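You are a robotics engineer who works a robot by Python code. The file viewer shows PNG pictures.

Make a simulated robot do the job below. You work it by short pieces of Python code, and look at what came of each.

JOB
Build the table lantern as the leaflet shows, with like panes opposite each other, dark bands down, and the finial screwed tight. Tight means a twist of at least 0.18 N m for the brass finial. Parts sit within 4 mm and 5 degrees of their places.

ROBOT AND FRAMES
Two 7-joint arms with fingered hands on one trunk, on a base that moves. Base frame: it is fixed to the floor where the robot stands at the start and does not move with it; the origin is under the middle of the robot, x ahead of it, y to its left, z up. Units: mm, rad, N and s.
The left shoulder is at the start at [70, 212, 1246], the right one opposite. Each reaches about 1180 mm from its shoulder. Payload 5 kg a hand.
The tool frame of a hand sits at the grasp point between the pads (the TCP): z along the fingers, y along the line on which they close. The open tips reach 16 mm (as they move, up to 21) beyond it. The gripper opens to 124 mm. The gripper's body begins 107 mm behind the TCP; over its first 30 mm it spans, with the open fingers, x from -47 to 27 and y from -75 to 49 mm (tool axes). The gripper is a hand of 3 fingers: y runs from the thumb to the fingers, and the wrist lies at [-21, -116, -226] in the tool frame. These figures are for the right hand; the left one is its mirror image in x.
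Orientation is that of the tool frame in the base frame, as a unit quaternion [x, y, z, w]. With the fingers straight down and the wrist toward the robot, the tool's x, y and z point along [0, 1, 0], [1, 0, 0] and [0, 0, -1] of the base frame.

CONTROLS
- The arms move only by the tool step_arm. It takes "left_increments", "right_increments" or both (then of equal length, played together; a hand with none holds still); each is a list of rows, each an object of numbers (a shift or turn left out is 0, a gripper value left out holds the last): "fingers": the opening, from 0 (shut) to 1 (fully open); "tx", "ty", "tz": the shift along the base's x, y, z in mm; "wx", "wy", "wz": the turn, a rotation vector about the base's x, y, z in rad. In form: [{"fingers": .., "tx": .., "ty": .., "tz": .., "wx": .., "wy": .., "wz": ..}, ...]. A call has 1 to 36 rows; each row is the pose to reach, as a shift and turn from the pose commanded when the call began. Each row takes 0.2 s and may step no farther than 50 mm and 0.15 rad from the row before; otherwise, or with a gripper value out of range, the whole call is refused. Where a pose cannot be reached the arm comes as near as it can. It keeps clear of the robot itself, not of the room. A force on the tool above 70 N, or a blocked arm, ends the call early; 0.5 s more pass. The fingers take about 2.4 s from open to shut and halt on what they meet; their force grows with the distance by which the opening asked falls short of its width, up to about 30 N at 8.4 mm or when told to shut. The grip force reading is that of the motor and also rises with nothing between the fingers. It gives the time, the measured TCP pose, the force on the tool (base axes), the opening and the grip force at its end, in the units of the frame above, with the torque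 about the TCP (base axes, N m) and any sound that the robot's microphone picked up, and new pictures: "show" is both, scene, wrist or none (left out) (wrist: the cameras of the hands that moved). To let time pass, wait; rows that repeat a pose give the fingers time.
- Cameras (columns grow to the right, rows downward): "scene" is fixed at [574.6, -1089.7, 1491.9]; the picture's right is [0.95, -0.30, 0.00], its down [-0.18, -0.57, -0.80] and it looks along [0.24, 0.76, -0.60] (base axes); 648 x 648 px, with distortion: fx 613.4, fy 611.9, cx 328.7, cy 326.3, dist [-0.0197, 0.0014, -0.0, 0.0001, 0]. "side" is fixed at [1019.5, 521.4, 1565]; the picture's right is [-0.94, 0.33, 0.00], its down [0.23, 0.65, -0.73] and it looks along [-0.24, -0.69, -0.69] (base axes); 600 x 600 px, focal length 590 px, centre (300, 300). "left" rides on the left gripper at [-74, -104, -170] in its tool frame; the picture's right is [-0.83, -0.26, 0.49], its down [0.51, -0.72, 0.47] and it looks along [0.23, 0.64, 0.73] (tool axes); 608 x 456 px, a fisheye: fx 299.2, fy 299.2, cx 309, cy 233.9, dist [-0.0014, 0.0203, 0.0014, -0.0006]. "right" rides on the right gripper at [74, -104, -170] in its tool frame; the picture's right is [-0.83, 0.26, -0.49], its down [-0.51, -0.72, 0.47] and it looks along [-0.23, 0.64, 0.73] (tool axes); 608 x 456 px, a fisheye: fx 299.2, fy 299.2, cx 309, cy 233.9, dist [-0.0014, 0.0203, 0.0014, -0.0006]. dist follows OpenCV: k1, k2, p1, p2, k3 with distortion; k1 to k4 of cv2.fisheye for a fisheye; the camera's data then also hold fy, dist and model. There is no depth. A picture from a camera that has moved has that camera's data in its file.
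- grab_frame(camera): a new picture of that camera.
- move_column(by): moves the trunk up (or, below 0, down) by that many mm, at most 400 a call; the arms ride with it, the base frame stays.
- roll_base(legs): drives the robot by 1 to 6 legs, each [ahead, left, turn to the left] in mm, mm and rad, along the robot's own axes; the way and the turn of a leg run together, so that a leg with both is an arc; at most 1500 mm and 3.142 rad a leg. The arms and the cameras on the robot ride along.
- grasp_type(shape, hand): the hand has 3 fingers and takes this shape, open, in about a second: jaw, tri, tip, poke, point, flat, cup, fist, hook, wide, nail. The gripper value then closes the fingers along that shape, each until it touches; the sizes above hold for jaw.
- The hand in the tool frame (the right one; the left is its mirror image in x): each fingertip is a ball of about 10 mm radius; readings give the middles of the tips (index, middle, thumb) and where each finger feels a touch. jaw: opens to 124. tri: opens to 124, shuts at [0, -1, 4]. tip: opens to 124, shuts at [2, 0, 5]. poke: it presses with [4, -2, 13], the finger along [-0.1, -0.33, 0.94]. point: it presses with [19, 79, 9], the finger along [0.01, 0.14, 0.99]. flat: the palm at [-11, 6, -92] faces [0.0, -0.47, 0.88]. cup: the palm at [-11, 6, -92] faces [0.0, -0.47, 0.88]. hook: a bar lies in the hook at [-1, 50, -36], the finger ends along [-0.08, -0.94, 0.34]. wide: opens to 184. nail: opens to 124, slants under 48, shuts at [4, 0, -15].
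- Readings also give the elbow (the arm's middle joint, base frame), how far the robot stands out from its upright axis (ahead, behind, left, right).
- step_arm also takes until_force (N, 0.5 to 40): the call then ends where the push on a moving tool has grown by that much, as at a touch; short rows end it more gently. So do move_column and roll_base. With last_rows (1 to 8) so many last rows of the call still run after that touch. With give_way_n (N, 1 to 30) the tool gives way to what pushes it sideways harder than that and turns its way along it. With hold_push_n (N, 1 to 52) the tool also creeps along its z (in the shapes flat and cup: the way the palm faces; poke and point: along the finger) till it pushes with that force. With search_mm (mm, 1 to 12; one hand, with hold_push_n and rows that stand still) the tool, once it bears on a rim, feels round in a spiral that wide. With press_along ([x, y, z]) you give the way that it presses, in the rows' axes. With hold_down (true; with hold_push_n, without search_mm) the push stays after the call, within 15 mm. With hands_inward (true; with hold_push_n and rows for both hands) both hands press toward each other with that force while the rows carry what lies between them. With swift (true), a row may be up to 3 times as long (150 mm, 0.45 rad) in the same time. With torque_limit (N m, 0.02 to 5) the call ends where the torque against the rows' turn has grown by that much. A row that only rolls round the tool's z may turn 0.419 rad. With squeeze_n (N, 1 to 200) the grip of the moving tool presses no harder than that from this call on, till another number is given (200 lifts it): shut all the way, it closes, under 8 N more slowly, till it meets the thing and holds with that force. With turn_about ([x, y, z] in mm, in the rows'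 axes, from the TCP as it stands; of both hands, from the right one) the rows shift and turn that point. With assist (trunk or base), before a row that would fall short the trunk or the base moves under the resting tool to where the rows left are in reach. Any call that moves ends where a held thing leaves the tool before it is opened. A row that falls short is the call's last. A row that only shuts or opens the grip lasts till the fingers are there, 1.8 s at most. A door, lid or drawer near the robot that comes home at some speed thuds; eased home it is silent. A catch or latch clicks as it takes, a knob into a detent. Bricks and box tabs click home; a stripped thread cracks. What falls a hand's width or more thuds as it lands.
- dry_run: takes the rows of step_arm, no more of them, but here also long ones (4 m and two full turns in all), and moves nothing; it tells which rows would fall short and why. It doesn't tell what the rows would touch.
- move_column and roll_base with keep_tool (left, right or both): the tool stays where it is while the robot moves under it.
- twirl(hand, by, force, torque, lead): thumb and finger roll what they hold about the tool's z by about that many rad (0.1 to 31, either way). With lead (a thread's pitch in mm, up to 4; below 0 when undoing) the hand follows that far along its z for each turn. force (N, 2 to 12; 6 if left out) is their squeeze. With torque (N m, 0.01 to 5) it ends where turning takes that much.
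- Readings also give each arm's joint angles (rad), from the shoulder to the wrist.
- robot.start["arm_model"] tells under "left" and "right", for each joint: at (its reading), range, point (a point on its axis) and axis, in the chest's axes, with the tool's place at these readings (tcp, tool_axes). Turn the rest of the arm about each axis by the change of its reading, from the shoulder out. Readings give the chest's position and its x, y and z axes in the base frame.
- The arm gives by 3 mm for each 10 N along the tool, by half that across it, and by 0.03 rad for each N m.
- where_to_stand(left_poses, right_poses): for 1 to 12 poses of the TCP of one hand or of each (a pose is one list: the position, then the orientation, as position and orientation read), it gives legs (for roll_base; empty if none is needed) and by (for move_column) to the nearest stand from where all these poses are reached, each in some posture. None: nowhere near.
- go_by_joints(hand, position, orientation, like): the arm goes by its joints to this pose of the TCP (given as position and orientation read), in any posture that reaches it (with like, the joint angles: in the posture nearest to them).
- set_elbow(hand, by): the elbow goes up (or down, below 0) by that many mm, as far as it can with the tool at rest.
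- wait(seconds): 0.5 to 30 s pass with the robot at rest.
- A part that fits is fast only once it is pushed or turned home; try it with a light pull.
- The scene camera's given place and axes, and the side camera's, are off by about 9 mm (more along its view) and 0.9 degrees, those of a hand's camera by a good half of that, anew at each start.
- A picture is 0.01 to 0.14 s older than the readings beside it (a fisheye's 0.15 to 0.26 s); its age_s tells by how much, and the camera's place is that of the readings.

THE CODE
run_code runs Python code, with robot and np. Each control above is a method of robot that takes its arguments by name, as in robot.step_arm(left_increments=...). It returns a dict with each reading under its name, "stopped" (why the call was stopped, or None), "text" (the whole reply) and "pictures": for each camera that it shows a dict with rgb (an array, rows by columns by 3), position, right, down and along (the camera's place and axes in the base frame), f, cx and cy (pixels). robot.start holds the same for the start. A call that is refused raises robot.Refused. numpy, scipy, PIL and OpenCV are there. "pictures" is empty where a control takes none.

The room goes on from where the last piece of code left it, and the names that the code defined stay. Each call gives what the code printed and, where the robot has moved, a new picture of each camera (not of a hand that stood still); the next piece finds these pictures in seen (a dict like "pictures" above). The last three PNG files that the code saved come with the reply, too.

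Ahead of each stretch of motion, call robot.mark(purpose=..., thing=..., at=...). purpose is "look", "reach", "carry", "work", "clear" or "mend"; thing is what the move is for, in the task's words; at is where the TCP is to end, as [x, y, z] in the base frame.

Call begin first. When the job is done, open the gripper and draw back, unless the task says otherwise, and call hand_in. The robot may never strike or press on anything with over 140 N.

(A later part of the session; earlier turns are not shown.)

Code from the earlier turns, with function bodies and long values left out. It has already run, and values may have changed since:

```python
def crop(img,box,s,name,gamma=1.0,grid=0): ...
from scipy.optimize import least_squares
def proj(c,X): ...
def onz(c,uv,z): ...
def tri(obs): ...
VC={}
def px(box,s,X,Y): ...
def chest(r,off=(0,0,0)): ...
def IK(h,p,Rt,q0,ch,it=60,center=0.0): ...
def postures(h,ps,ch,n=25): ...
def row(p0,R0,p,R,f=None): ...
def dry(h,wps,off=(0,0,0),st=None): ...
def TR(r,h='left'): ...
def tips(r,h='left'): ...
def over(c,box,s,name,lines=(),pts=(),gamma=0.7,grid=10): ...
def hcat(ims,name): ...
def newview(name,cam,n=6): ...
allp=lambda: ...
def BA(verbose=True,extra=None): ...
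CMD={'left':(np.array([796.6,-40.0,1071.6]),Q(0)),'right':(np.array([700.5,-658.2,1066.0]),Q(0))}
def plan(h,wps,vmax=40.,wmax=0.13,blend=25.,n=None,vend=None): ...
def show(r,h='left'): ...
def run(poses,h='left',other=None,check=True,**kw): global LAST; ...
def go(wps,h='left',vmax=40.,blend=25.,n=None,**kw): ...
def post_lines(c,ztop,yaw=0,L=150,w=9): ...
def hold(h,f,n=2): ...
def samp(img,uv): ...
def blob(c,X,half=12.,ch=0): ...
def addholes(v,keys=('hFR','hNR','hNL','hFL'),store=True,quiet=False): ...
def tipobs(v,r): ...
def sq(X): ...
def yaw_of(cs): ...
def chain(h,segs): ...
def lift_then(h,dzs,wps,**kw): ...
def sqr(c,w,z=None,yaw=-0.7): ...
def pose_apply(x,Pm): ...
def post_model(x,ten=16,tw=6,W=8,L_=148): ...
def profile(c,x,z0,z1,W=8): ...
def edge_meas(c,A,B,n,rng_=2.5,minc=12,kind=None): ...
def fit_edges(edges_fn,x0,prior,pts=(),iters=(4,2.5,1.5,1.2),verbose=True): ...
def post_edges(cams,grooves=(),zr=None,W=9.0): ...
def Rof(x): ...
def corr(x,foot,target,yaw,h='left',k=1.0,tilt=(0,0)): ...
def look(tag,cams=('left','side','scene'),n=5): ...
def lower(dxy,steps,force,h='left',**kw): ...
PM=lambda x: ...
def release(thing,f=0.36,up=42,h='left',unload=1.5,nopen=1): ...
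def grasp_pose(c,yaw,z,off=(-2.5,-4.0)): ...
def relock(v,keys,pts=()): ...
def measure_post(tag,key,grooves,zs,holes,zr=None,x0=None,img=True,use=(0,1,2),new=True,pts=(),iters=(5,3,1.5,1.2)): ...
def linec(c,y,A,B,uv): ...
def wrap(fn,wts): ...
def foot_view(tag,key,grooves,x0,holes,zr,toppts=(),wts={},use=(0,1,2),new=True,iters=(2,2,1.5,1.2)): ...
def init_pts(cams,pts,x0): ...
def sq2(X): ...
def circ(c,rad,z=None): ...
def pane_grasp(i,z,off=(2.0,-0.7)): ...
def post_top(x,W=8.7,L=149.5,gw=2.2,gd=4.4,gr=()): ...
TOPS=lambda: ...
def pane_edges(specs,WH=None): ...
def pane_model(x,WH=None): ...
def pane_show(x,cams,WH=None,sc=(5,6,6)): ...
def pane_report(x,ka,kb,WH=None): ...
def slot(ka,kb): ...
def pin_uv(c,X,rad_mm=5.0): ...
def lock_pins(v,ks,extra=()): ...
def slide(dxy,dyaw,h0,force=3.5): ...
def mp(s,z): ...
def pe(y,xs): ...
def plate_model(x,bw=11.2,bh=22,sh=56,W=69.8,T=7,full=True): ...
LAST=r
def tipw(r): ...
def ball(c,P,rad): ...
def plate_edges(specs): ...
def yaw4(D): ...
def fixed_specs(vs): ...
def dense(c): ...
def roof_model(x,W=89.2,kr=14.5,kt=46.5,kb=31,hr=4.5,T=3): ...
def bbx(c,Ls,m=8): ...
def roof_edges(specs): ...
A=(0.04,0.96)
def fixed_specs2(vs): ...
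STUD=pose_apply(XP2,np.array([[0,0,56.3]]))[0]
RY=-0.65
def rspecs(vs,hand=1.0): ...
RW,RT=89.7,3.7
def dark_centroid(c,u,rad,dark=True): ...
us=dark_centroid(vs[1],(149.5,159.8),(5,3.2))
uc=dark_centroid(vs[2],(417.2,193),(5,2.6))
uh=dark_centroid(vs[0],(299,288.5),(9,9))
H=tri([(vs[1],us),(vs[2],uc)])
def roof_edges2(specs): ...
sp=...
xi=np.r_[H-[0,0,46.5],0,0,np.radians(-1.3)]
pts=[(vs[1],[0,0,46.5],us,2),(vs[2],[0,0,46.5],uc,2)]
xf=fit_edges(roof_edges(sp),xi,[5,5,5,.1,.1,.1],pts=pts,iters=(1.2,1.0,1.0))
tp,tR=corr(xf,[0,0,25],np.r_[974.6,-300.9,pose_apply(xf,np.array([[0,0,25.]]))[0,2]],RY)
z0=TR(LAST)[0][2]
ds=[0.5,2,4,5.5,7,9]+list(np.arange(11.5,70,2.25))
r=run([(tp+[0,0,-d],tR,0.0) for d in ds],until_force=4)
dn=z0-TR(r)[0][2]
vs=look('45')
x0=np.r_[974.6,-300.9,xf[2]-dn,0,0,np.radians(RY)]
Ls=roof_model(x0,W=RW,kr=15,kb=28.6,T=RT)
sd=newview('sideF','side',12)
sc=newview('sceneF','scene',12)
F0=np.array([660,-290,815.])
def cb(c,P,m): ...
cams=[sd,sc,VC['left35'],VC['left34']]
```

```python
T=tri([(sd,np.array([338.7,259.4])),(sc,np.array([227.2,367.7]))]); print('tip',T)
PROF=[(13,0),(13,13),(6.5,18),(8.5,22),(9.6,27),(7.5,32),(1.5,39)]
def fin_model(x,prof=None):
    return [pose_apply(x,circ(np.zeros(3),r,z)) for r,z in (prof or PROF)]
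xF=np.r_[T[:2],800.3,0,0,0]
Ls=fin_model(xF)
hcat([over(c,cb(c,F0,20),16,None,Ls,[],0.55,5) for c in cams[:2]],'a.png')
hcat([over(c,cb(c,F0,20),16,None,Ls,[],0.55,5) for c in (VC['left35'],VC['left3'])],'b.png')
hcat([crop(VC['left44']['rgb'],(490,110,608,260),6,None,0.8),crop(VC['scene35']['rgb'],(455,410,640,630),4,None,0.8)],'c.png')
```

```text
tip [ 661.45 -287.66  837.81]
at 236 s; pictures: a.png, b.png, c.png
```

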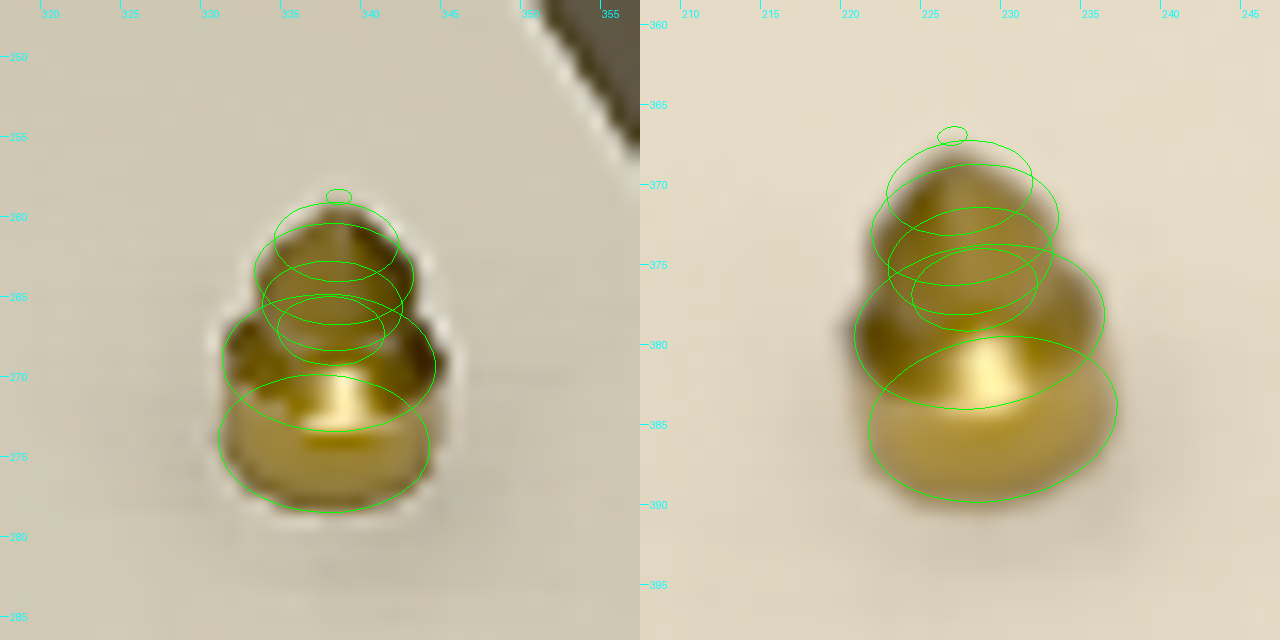

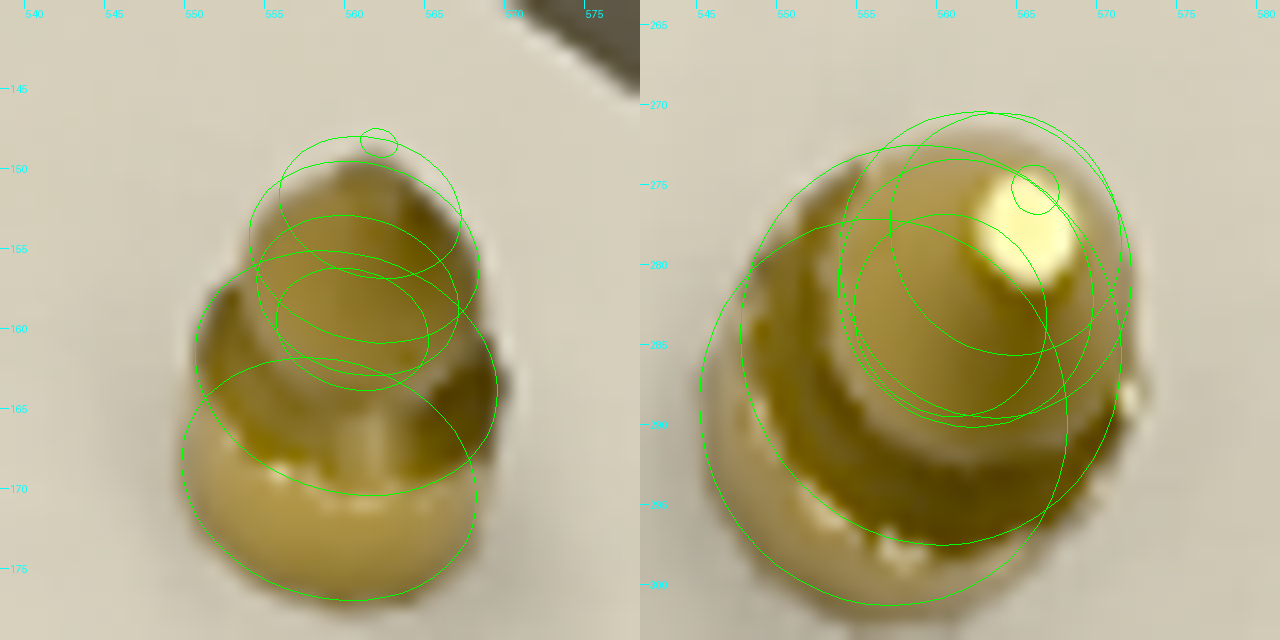

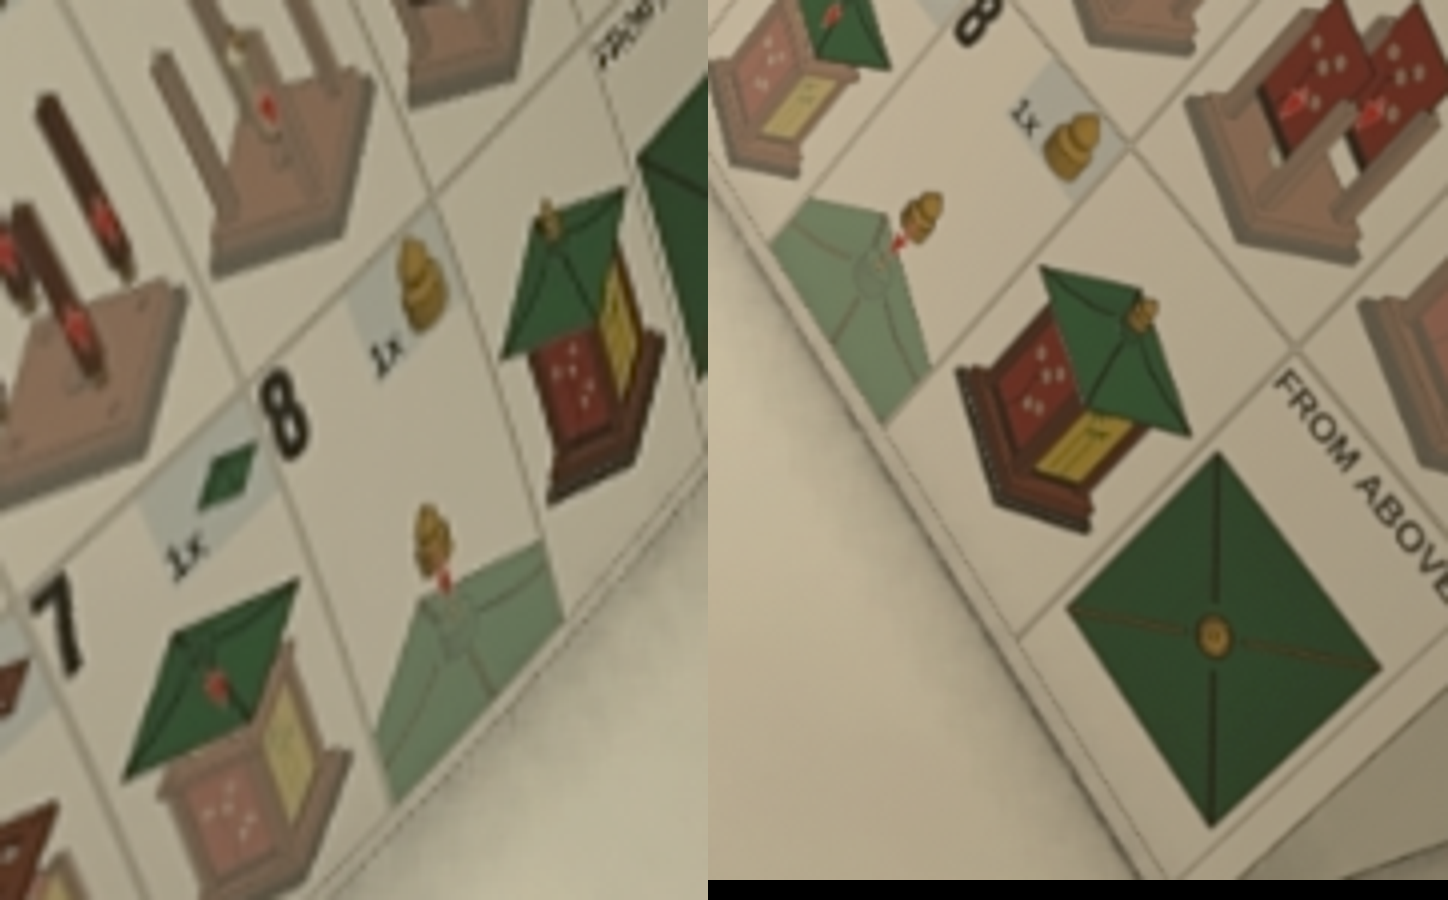

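```python
p,R=CMD['left']
FC=np.array([661.2,-287.7,799.8])
gp,gR=grasp_pose(FC,-12.0,821.5,(-1.5,-0.5))
ps=plan('left',[(p+[0,0,40],R),(np.array([800,-292,1070]),gR),(gp+[8,0,110],gR),(gp,gR)],vmax=100,wmax=0.3)
t=robot.dry_run(left_increments=[row(p,R,a,b,None) for a,b,_ in ps])['text']; print(t)
assert 'fall short' not in t
robot.mark(purpose='clear',thing='roof',at=list(map(float,p+[0,0,38])))
a=[(p+[-0.4,0,-1.5],R,0.0),(p+[-0.4,0,-1.5],R,0.40),(p+[-0.4,0,-1.5],R,0.40)]+[(p+[0,0,d],R,0.40) for d in(4,16,30,38)]
r=run(a)
robot.mark(purpose='reach',thing='finial',at=[float(gp[0]),float(gp[1]),816.])
p,R=CMD['left']
r=go([(p+[-40,1,6],R,0.40),(np.array([810,-292,1066]),gR,0.38),(gp+[14,0,110],gR,0.36),(gp+[0,0,45],gR,0.35),(gp,gR,0.35)],vmax=38)
vs=look('46')
PROF=[(13.4,0),(13.4,13.3),(6.5,18),(9.5,24),(7,30),(1.3,37)]
xF=np.r_[FC,0,0,0]; Ls=fin_model(xF)
tw=np.array(tips(r)); print(tw-FC)
hcat([over(vs[0],(250,230,380,370),6,None,Ls+[ball(vs[0],t,9) for t in tw[[0,2]]],tw,0.6),over(vs[2],cb(vs[2],F0,35),11,None,Ls+[ball(vs[2],t,9) for t in tw[[0,2]]],tw,0.6)],'a.png')
sp=[(vs[1],{'F':(0.3,0.96),'L':A,'R':A,'N':A},1.0),(vs[2],{'N':A,'R':A,'L':(0.04,0.45),'F':(0.04,0.7)},1.0)]
XR=fit_edges(roof_edges(sp),np.r_[974.7,-300.9,996.7,0,0,np.radians(RY)],[5,5,5,.1,.1,.1],iters=(1.5,1.2,1.0))
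Lr=roof_model(XR,W=RW,kr=15,kb=28.6,T=RT)
hcat([over(vs[i],bbx(vs[i],Lr,10),6,None,Lr,[],0.6) for i in(1,2)],'b.png')
```

```text
every row is in reach
left fingertips at the last pose, as now bent (base frame): [[681.0, -292.0, 817.0], [661.0, -272.0, 893.0], [640.0, -281.0, 819.0]]
t 238.5 stopped: None | pos [ 972.8 -301.1 1076.5] cmd [ 973.5 -301.4 1076.7] rot err [-0.09 -0.07 -0.09] 
   F [-0.6, 0.3, -0.4] T [0.01, 0.0, 0.01] open 51.3 grip 0.0 tips [[0.3, 34.9, 4.4], [12.9, -4.4, -57.4], [-0.1, -36.0, 2.5]] q [2.028, 0.262, -1.461, 1.518, 0.944, -1.354, 1.093] elbow [683.1, 148.0, 1248.5]
   >> left joints allow a turn about the tool's z of: [2.443, -2.094]
t 241.8 stopped: None | pos [ 662.  -286.9  821.3] cmd [ 662.   -286.34  821.5 ] rot err [-0.16  0.02 -0.02] 
   F [-0.2, 0.4, -0.8] T [0.0, 0.0, -0.04] open 43.3 grip 0.0 tips [[-1.3, 31.5, 5.1], [12.9, -4.4, -57.4], [-0.5, -33.5, 4.0]] q [1.723, 0.349, -1.778, 2.166, 0.506, -1.548, 1.695] elbow [646.4, 188.7, 1098.7]
   >> left joints allow a turn about the tool's z of: [1.396, -1.396]
[[ 31.34  -7.04  16.41]
 [ -0.8   14.49  78.86]
 [-32.07   7.28  17.49]]
fit [ 974.23 -300.14  997.14] tilt/yaw deg [ 0.08  0.03 -1.14] shape [] | sd [0.09 0.16 0.09] [0.07 0.08 0.09]
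  edge res [(0, 23, -0.16, 0.28), (1, 22, 0.01, 0.36), (2, 23, -0.05, 0.25), (3, 24, -0.02, 0.05), (4, 22, 0.08, 0.22), (5, 14, 0.06, 0.23), (6, 24, 0.04, 0.11), (7, 23, 0.02, 0.17)]
at 242 s; pictures: scene, left, side, a.png, b.png
```

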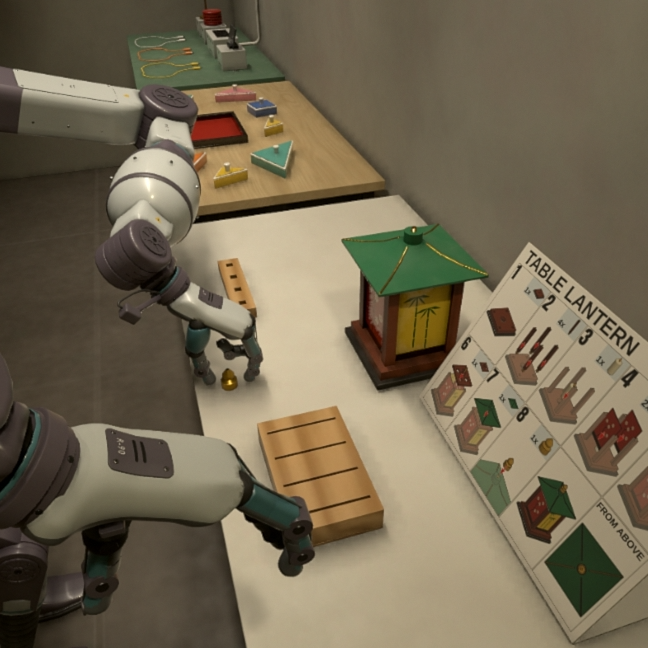

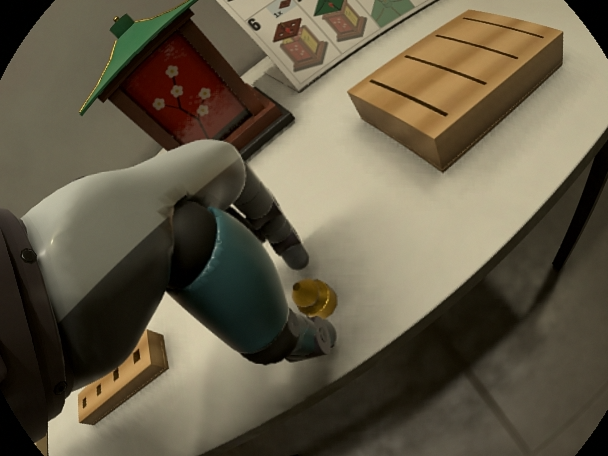

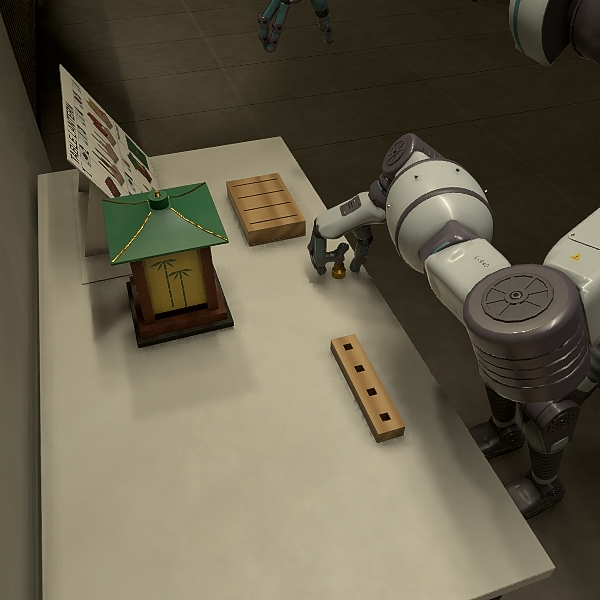

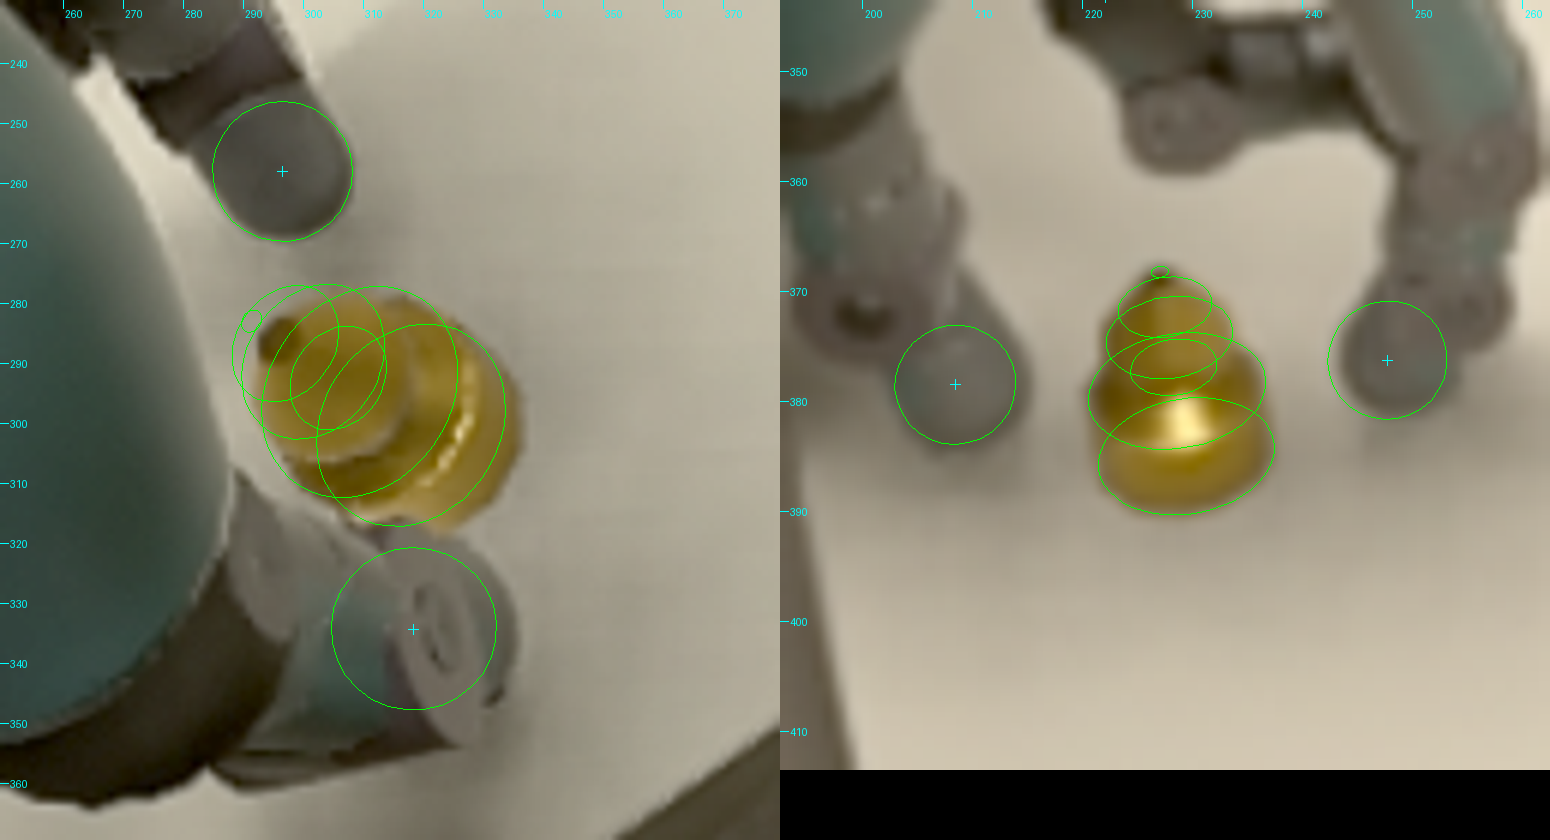

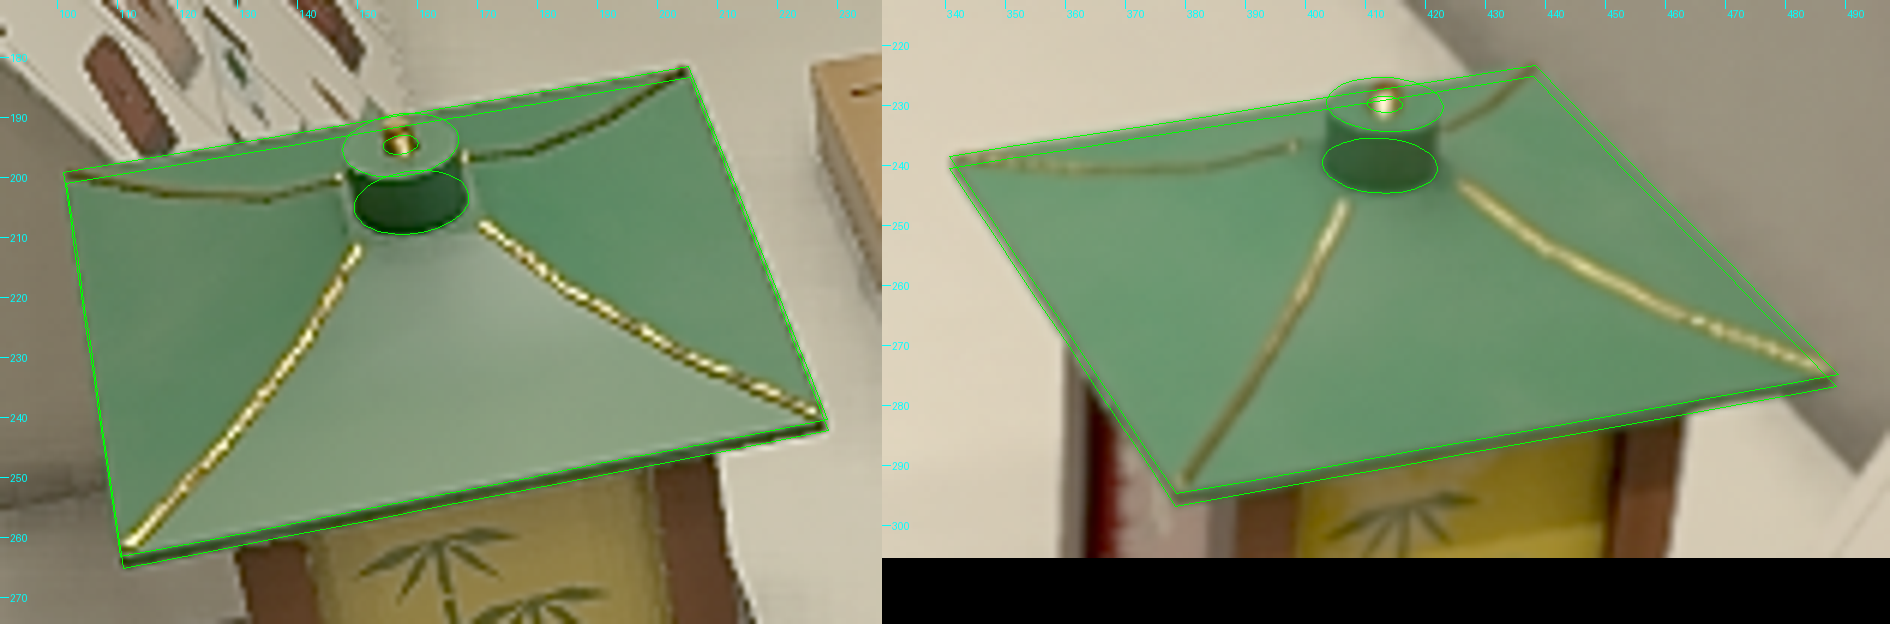

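```python
c=vs[0]; bx=(250,230,380,370)
outl=[(400,297),(455,315),(490,348),(515,385),(524,425),(512,475),(485,510),(455,530)]
def ring_res(y,c,pts,r,z):
    return [np.linalg.norm(onz(c,u,z)[:2]-y[:2])-r for u in pts]
pb=[px(bx,6,*o) for o in outl[2:]]
for z in(799.8,798,796):
    s=least_squares(lambda y:ring_res(y,c,pb,13.4,z),FC[:2]); print(z,s.x,np.round(s.fun,2),'tip',onz(c,px(bx,6,277,338),z+36.5))
print(c['position'])
hcat([over(vs[1],cb(vs[1],F0,35),11,None,Ls+[ball(vs[1],t,9) for t in tw[[0,2]]],tw,0.6),crop(c['rgb'],(280,265,350,335),11,None,0.6,10)],'a.png')
```

```text
799.8 [ 658.15 -288.75] [ 0.22 -0.26 -0.03  0.12  0.04 -0.02] tip [ 657.62 -289.12  836.3 ]
798 [ 659.12 -288.43] [ 0.28 -0.27 -0.05  0.1   0.05  0.03] tip [ 658.95 -288.59  834.5 ]
796 [ 660.2  -288.08] [ 0.34 -0.28 -0.09  0.08  0.06  0.08] tip [ 660.43 -288.    832.5 ]
[ 544.67 -334.34  988.96]
at 242 s; pictures: a.png
```

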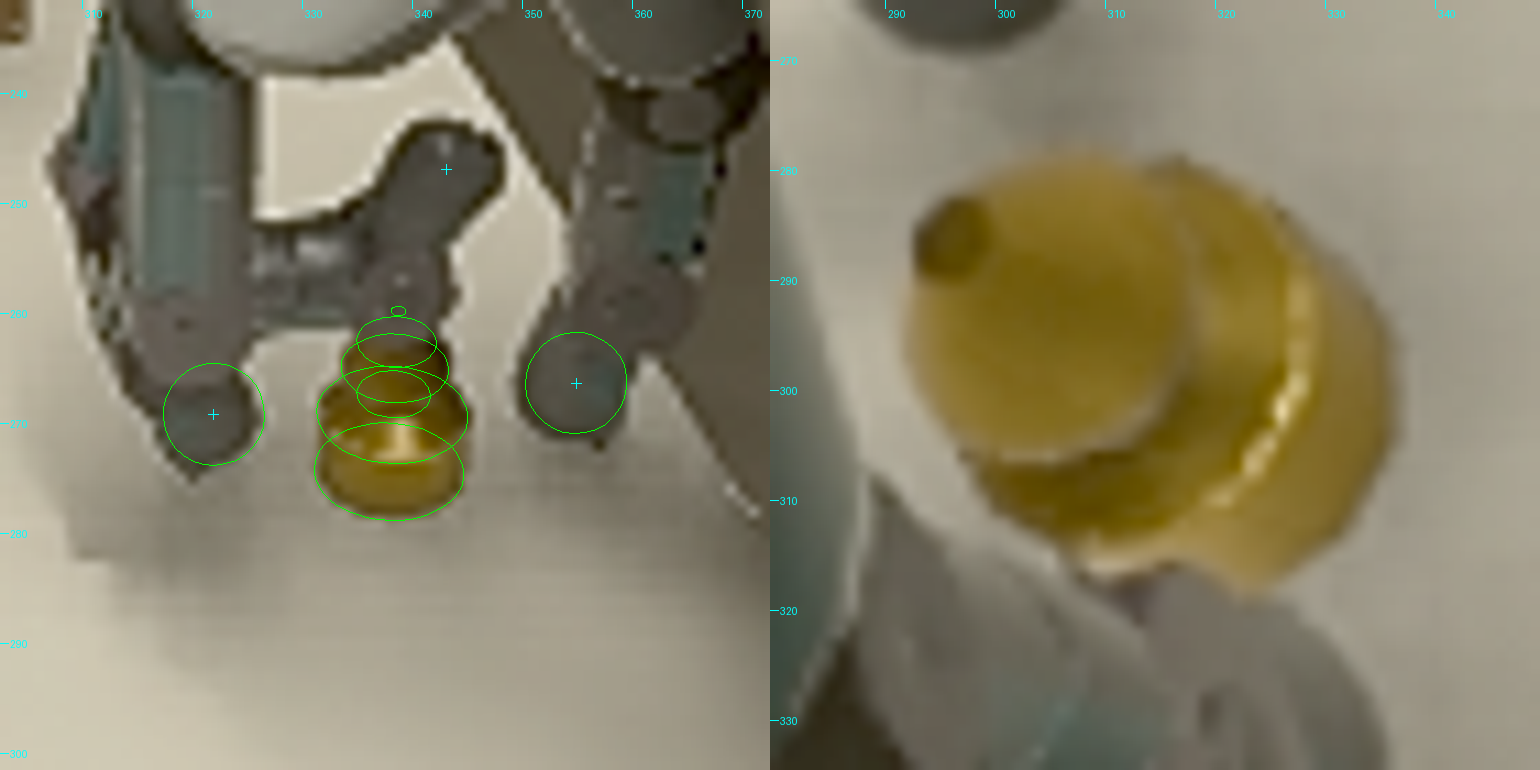

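```python
g2=gp+[-1.5,-0.4,0]
z0=TR(LAST)[0][2]
r=run([(g2+[0,0,-d],gR,0.28) for d in (1,2,3,4,5,5.8,6.6,7.4,8.2)],until_force=1.8)
print('down',z0-TR(r)[0][2])
vs=look('47')
tw=np.array(tips(r)); print(tw-FC)
hcat([over(vs[0],(250,230,380,370),6,None,Ls+[ball(vs[0],t,9) for t in tw[[0,2]]],tw,0.6),over(vs[2],cb(vs[2],F0,35),11,None,Ls+[ball(vs[2],t,9) for t in tw[[0,2]]],tw,0.6)],'a.png')
```

```text
t 243.9 stopped: stopped in row 8 (left hand): the force on the tool changed by as much as was asked; the commanded pose now lies on the row's line, as far along as the tool got | pos [ 660.7 -286.5  816.1] cmd [ 660.7 -286.5  816.1] rot err [0. 0. 0.] 
   F [0.2, 0.0, 0.7] T [0.0, -0.04, 0.0] open 34.6 grip 0.2 tips [[-0.8, 27.2, 5.1], [12.9, -4.4, -57.4], [0.8, -27.3, 4.6]] q [1.714, 0.351, -1.782, 2.164, 0.496, -1.548, 1.695] elbow [645.7, 191.1, 1096.5]
   >> left_touch: [[-4.8, 30.6, 17.0], -, -]
   >> left joints allow a turn about the tool's z of: [1.396, -1.396]
   >> stopped in row 8 (left hand): the force on the tool changed by as much as was asked; the commanded pose now lies on the row's line, as far along as the tool got
down 5.199999999999932
[[ 25.95  -5.28  11.34]
 [ -2.32  15.16  73.59]
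 [-27.02   7.63  11.56]]
at 244 s; pictures: scene, left, side, a.png
```

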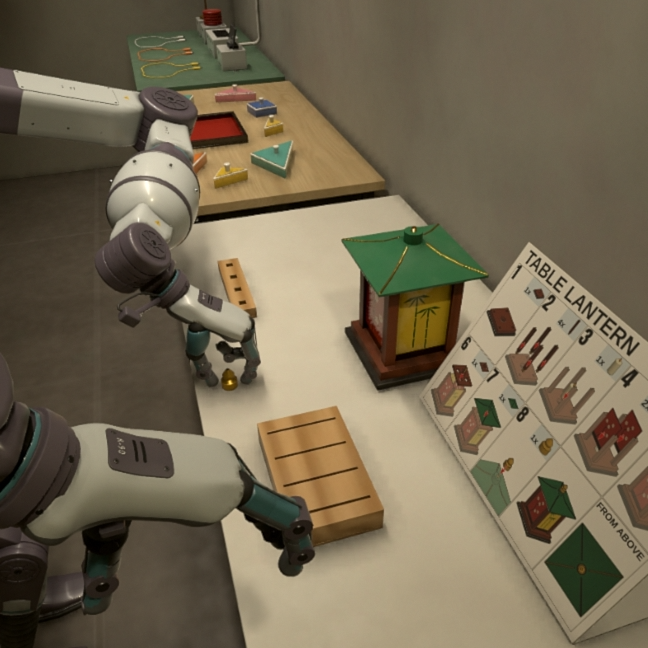

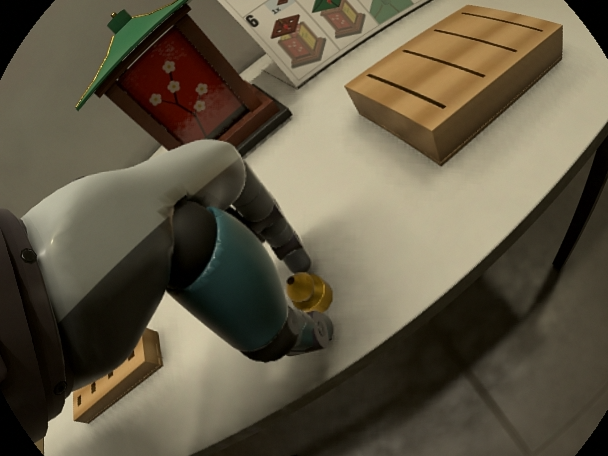

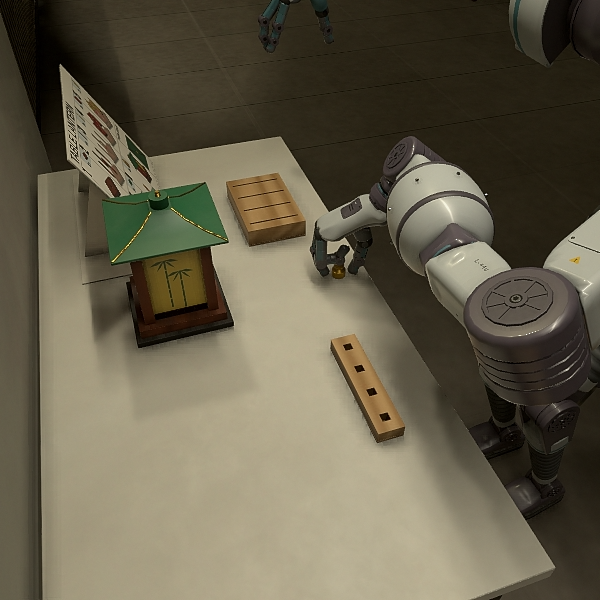

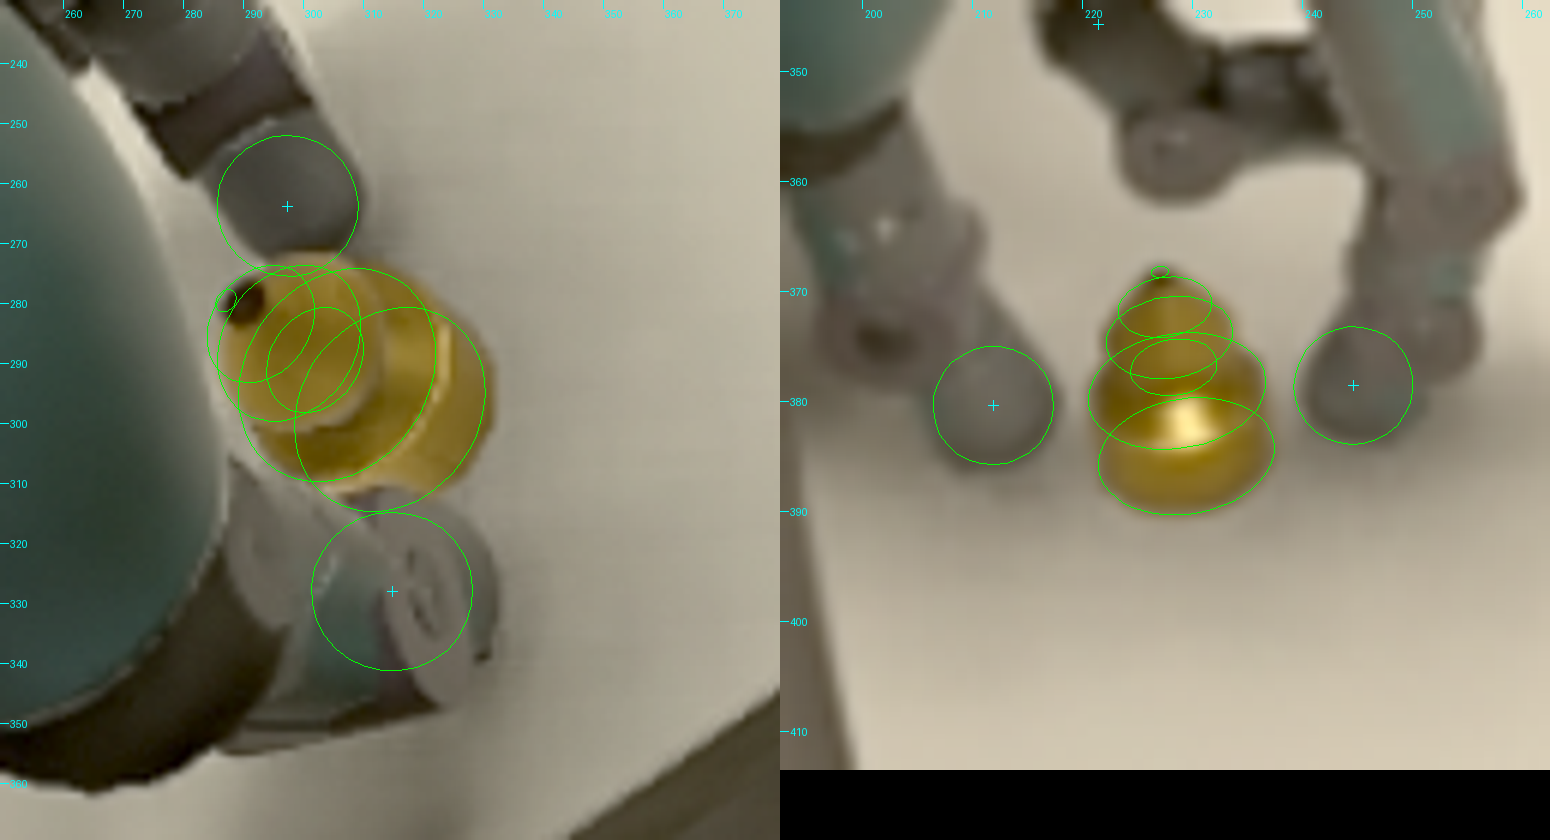

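```python
p,R=CMD['left']
g3=p+[-0.1,-0.9,0]
r=run([(g3,R,0.24),(g3,R,0.0),(g3,R,0.0)],squeeze_n=12)
vs=look('48')
tw=np.array(tips(r)); print(tw-FC)
hcat([over(vs[0],(250,230,380,370),6,None,Ls+[ball(vs[0],t,9) for t in tw[[0,2]]],tw,0.6),over(vs[2],cb(vs[2],F0,35),11,None,Ls+[ball(vs[2],t,9) for t in tw[[0,2]]],tw,0.6)],'a.png')
```

```text
t 245.3 stopped: None | pos [ 660.1 -285.9  817.1] cmd [ 660.6 -287.4  816.1] rot err [-0.07  0.09 -0.  ] 
   F [0.0, -0.2, -0.5] T [0.01, -0.03, 0.01] open 27.4 grip 11.6 tips [[-3.0, 22.0, 3.9], [12.3, -4.1, -69.6], [0.0, -21.5, 2.9]] q [1.714, 0.349, -1.78, 2.162, 0.496, -1.548, 1.695] elbow [646.5, 189.7, 1095.4]
   >> left_mean force: [-0.12, 0.21, 0.2]
   >> left_touch: [[-4.9, 13.8, 5.0], -, [1.3, -13.3, 3.2]]
   >> left joints allow a turn about the tool's z of: [1.396, -1.396]
[[ 19.8   -5.75  13.51]
 [ -2.68  15.29  86.78]
 [-22.12   6.25  14.32]]
at 245 s; pictures: scene, left, side, a.png
```

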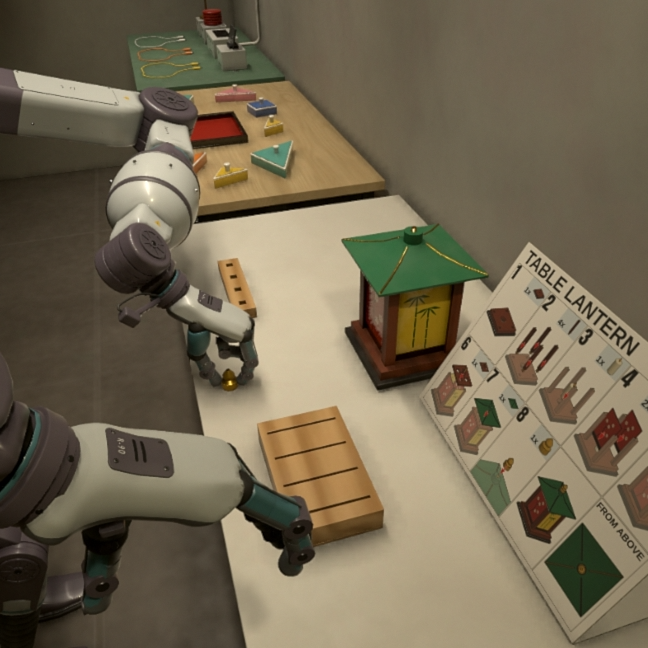

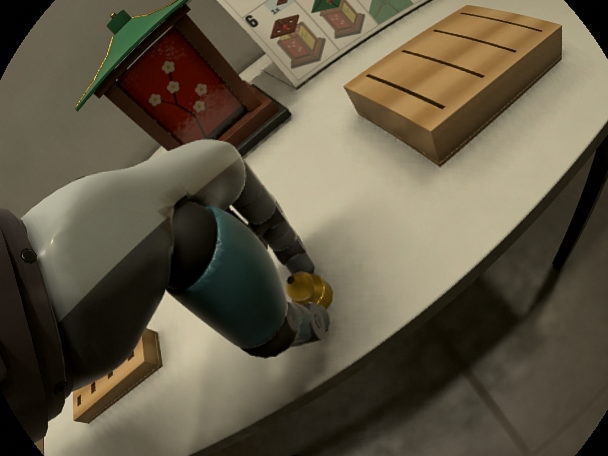

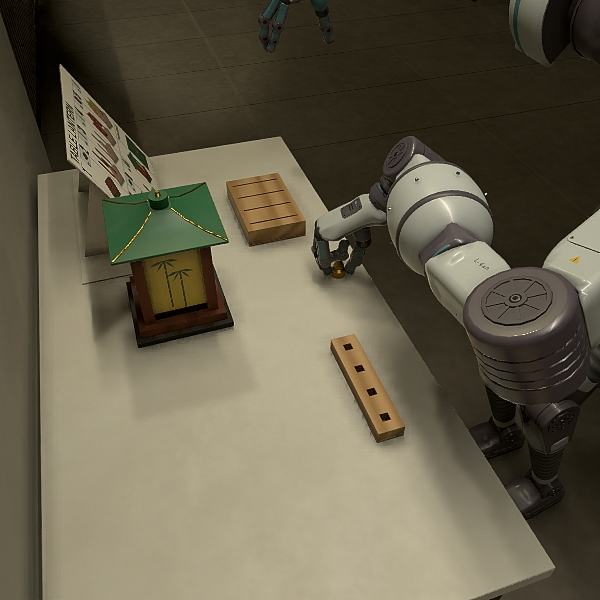

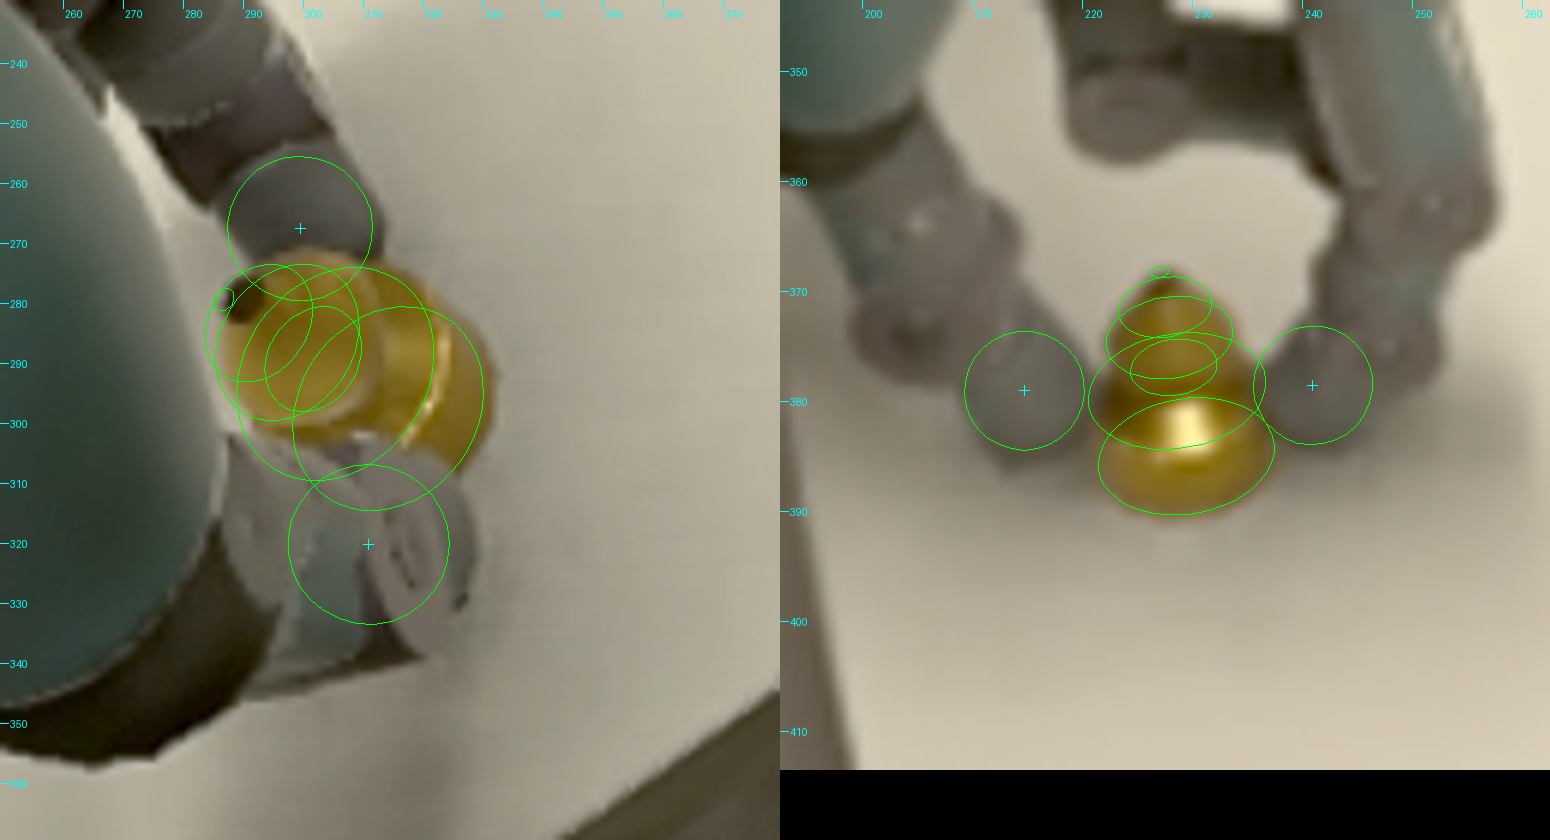

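```python
robot.mark(purpose='carry',thing='finial',at=[976.,-299.,1066.])
p,R=CMD['left']
r=run([(p+[0,0,d],R,0.0) for d in (1.5,5,10,14)])
vs=look('49')
Ls=fin_model(xF+[0,0,14,0,0,0])
hcat([over(vs[0],(250,230,380,370),6,None,Ls,[],0.6),over(vs[2],cb(vs[2],F0+[0,0,14],35),11,None,Ls,[],0.6)],'a.png')
```

```text
t 246.5 stopped: None | pos [ 660.3 -285.8  831.5] cmd [ 660.6 -287.4  830.1] rot err [-0.07  0.09 -0.  ] 
   F [-0.4, 0.6, -1.0] T [0.04, 0.01, 0.04] open 26.3 grip 12.3 tips [[-1.9, 21.3, 4.9], [12.0, -3.0, -70.3], [0.0, -21.5, 2.9]] q [1.724, 0.353, -1.759, 2.178, 0.518, -1.564, 1.686] elbow [649.9, 191.8, 1099.6]
   >> left_touch: [[-2.9, 14.2, 4.5], -, [0.6, -13.8, 2.7]]
   >> left joints allow a turn about the tool's z of: [1.396, -1.222]
at 246 s; pictures: scene, left, side, a.png
```

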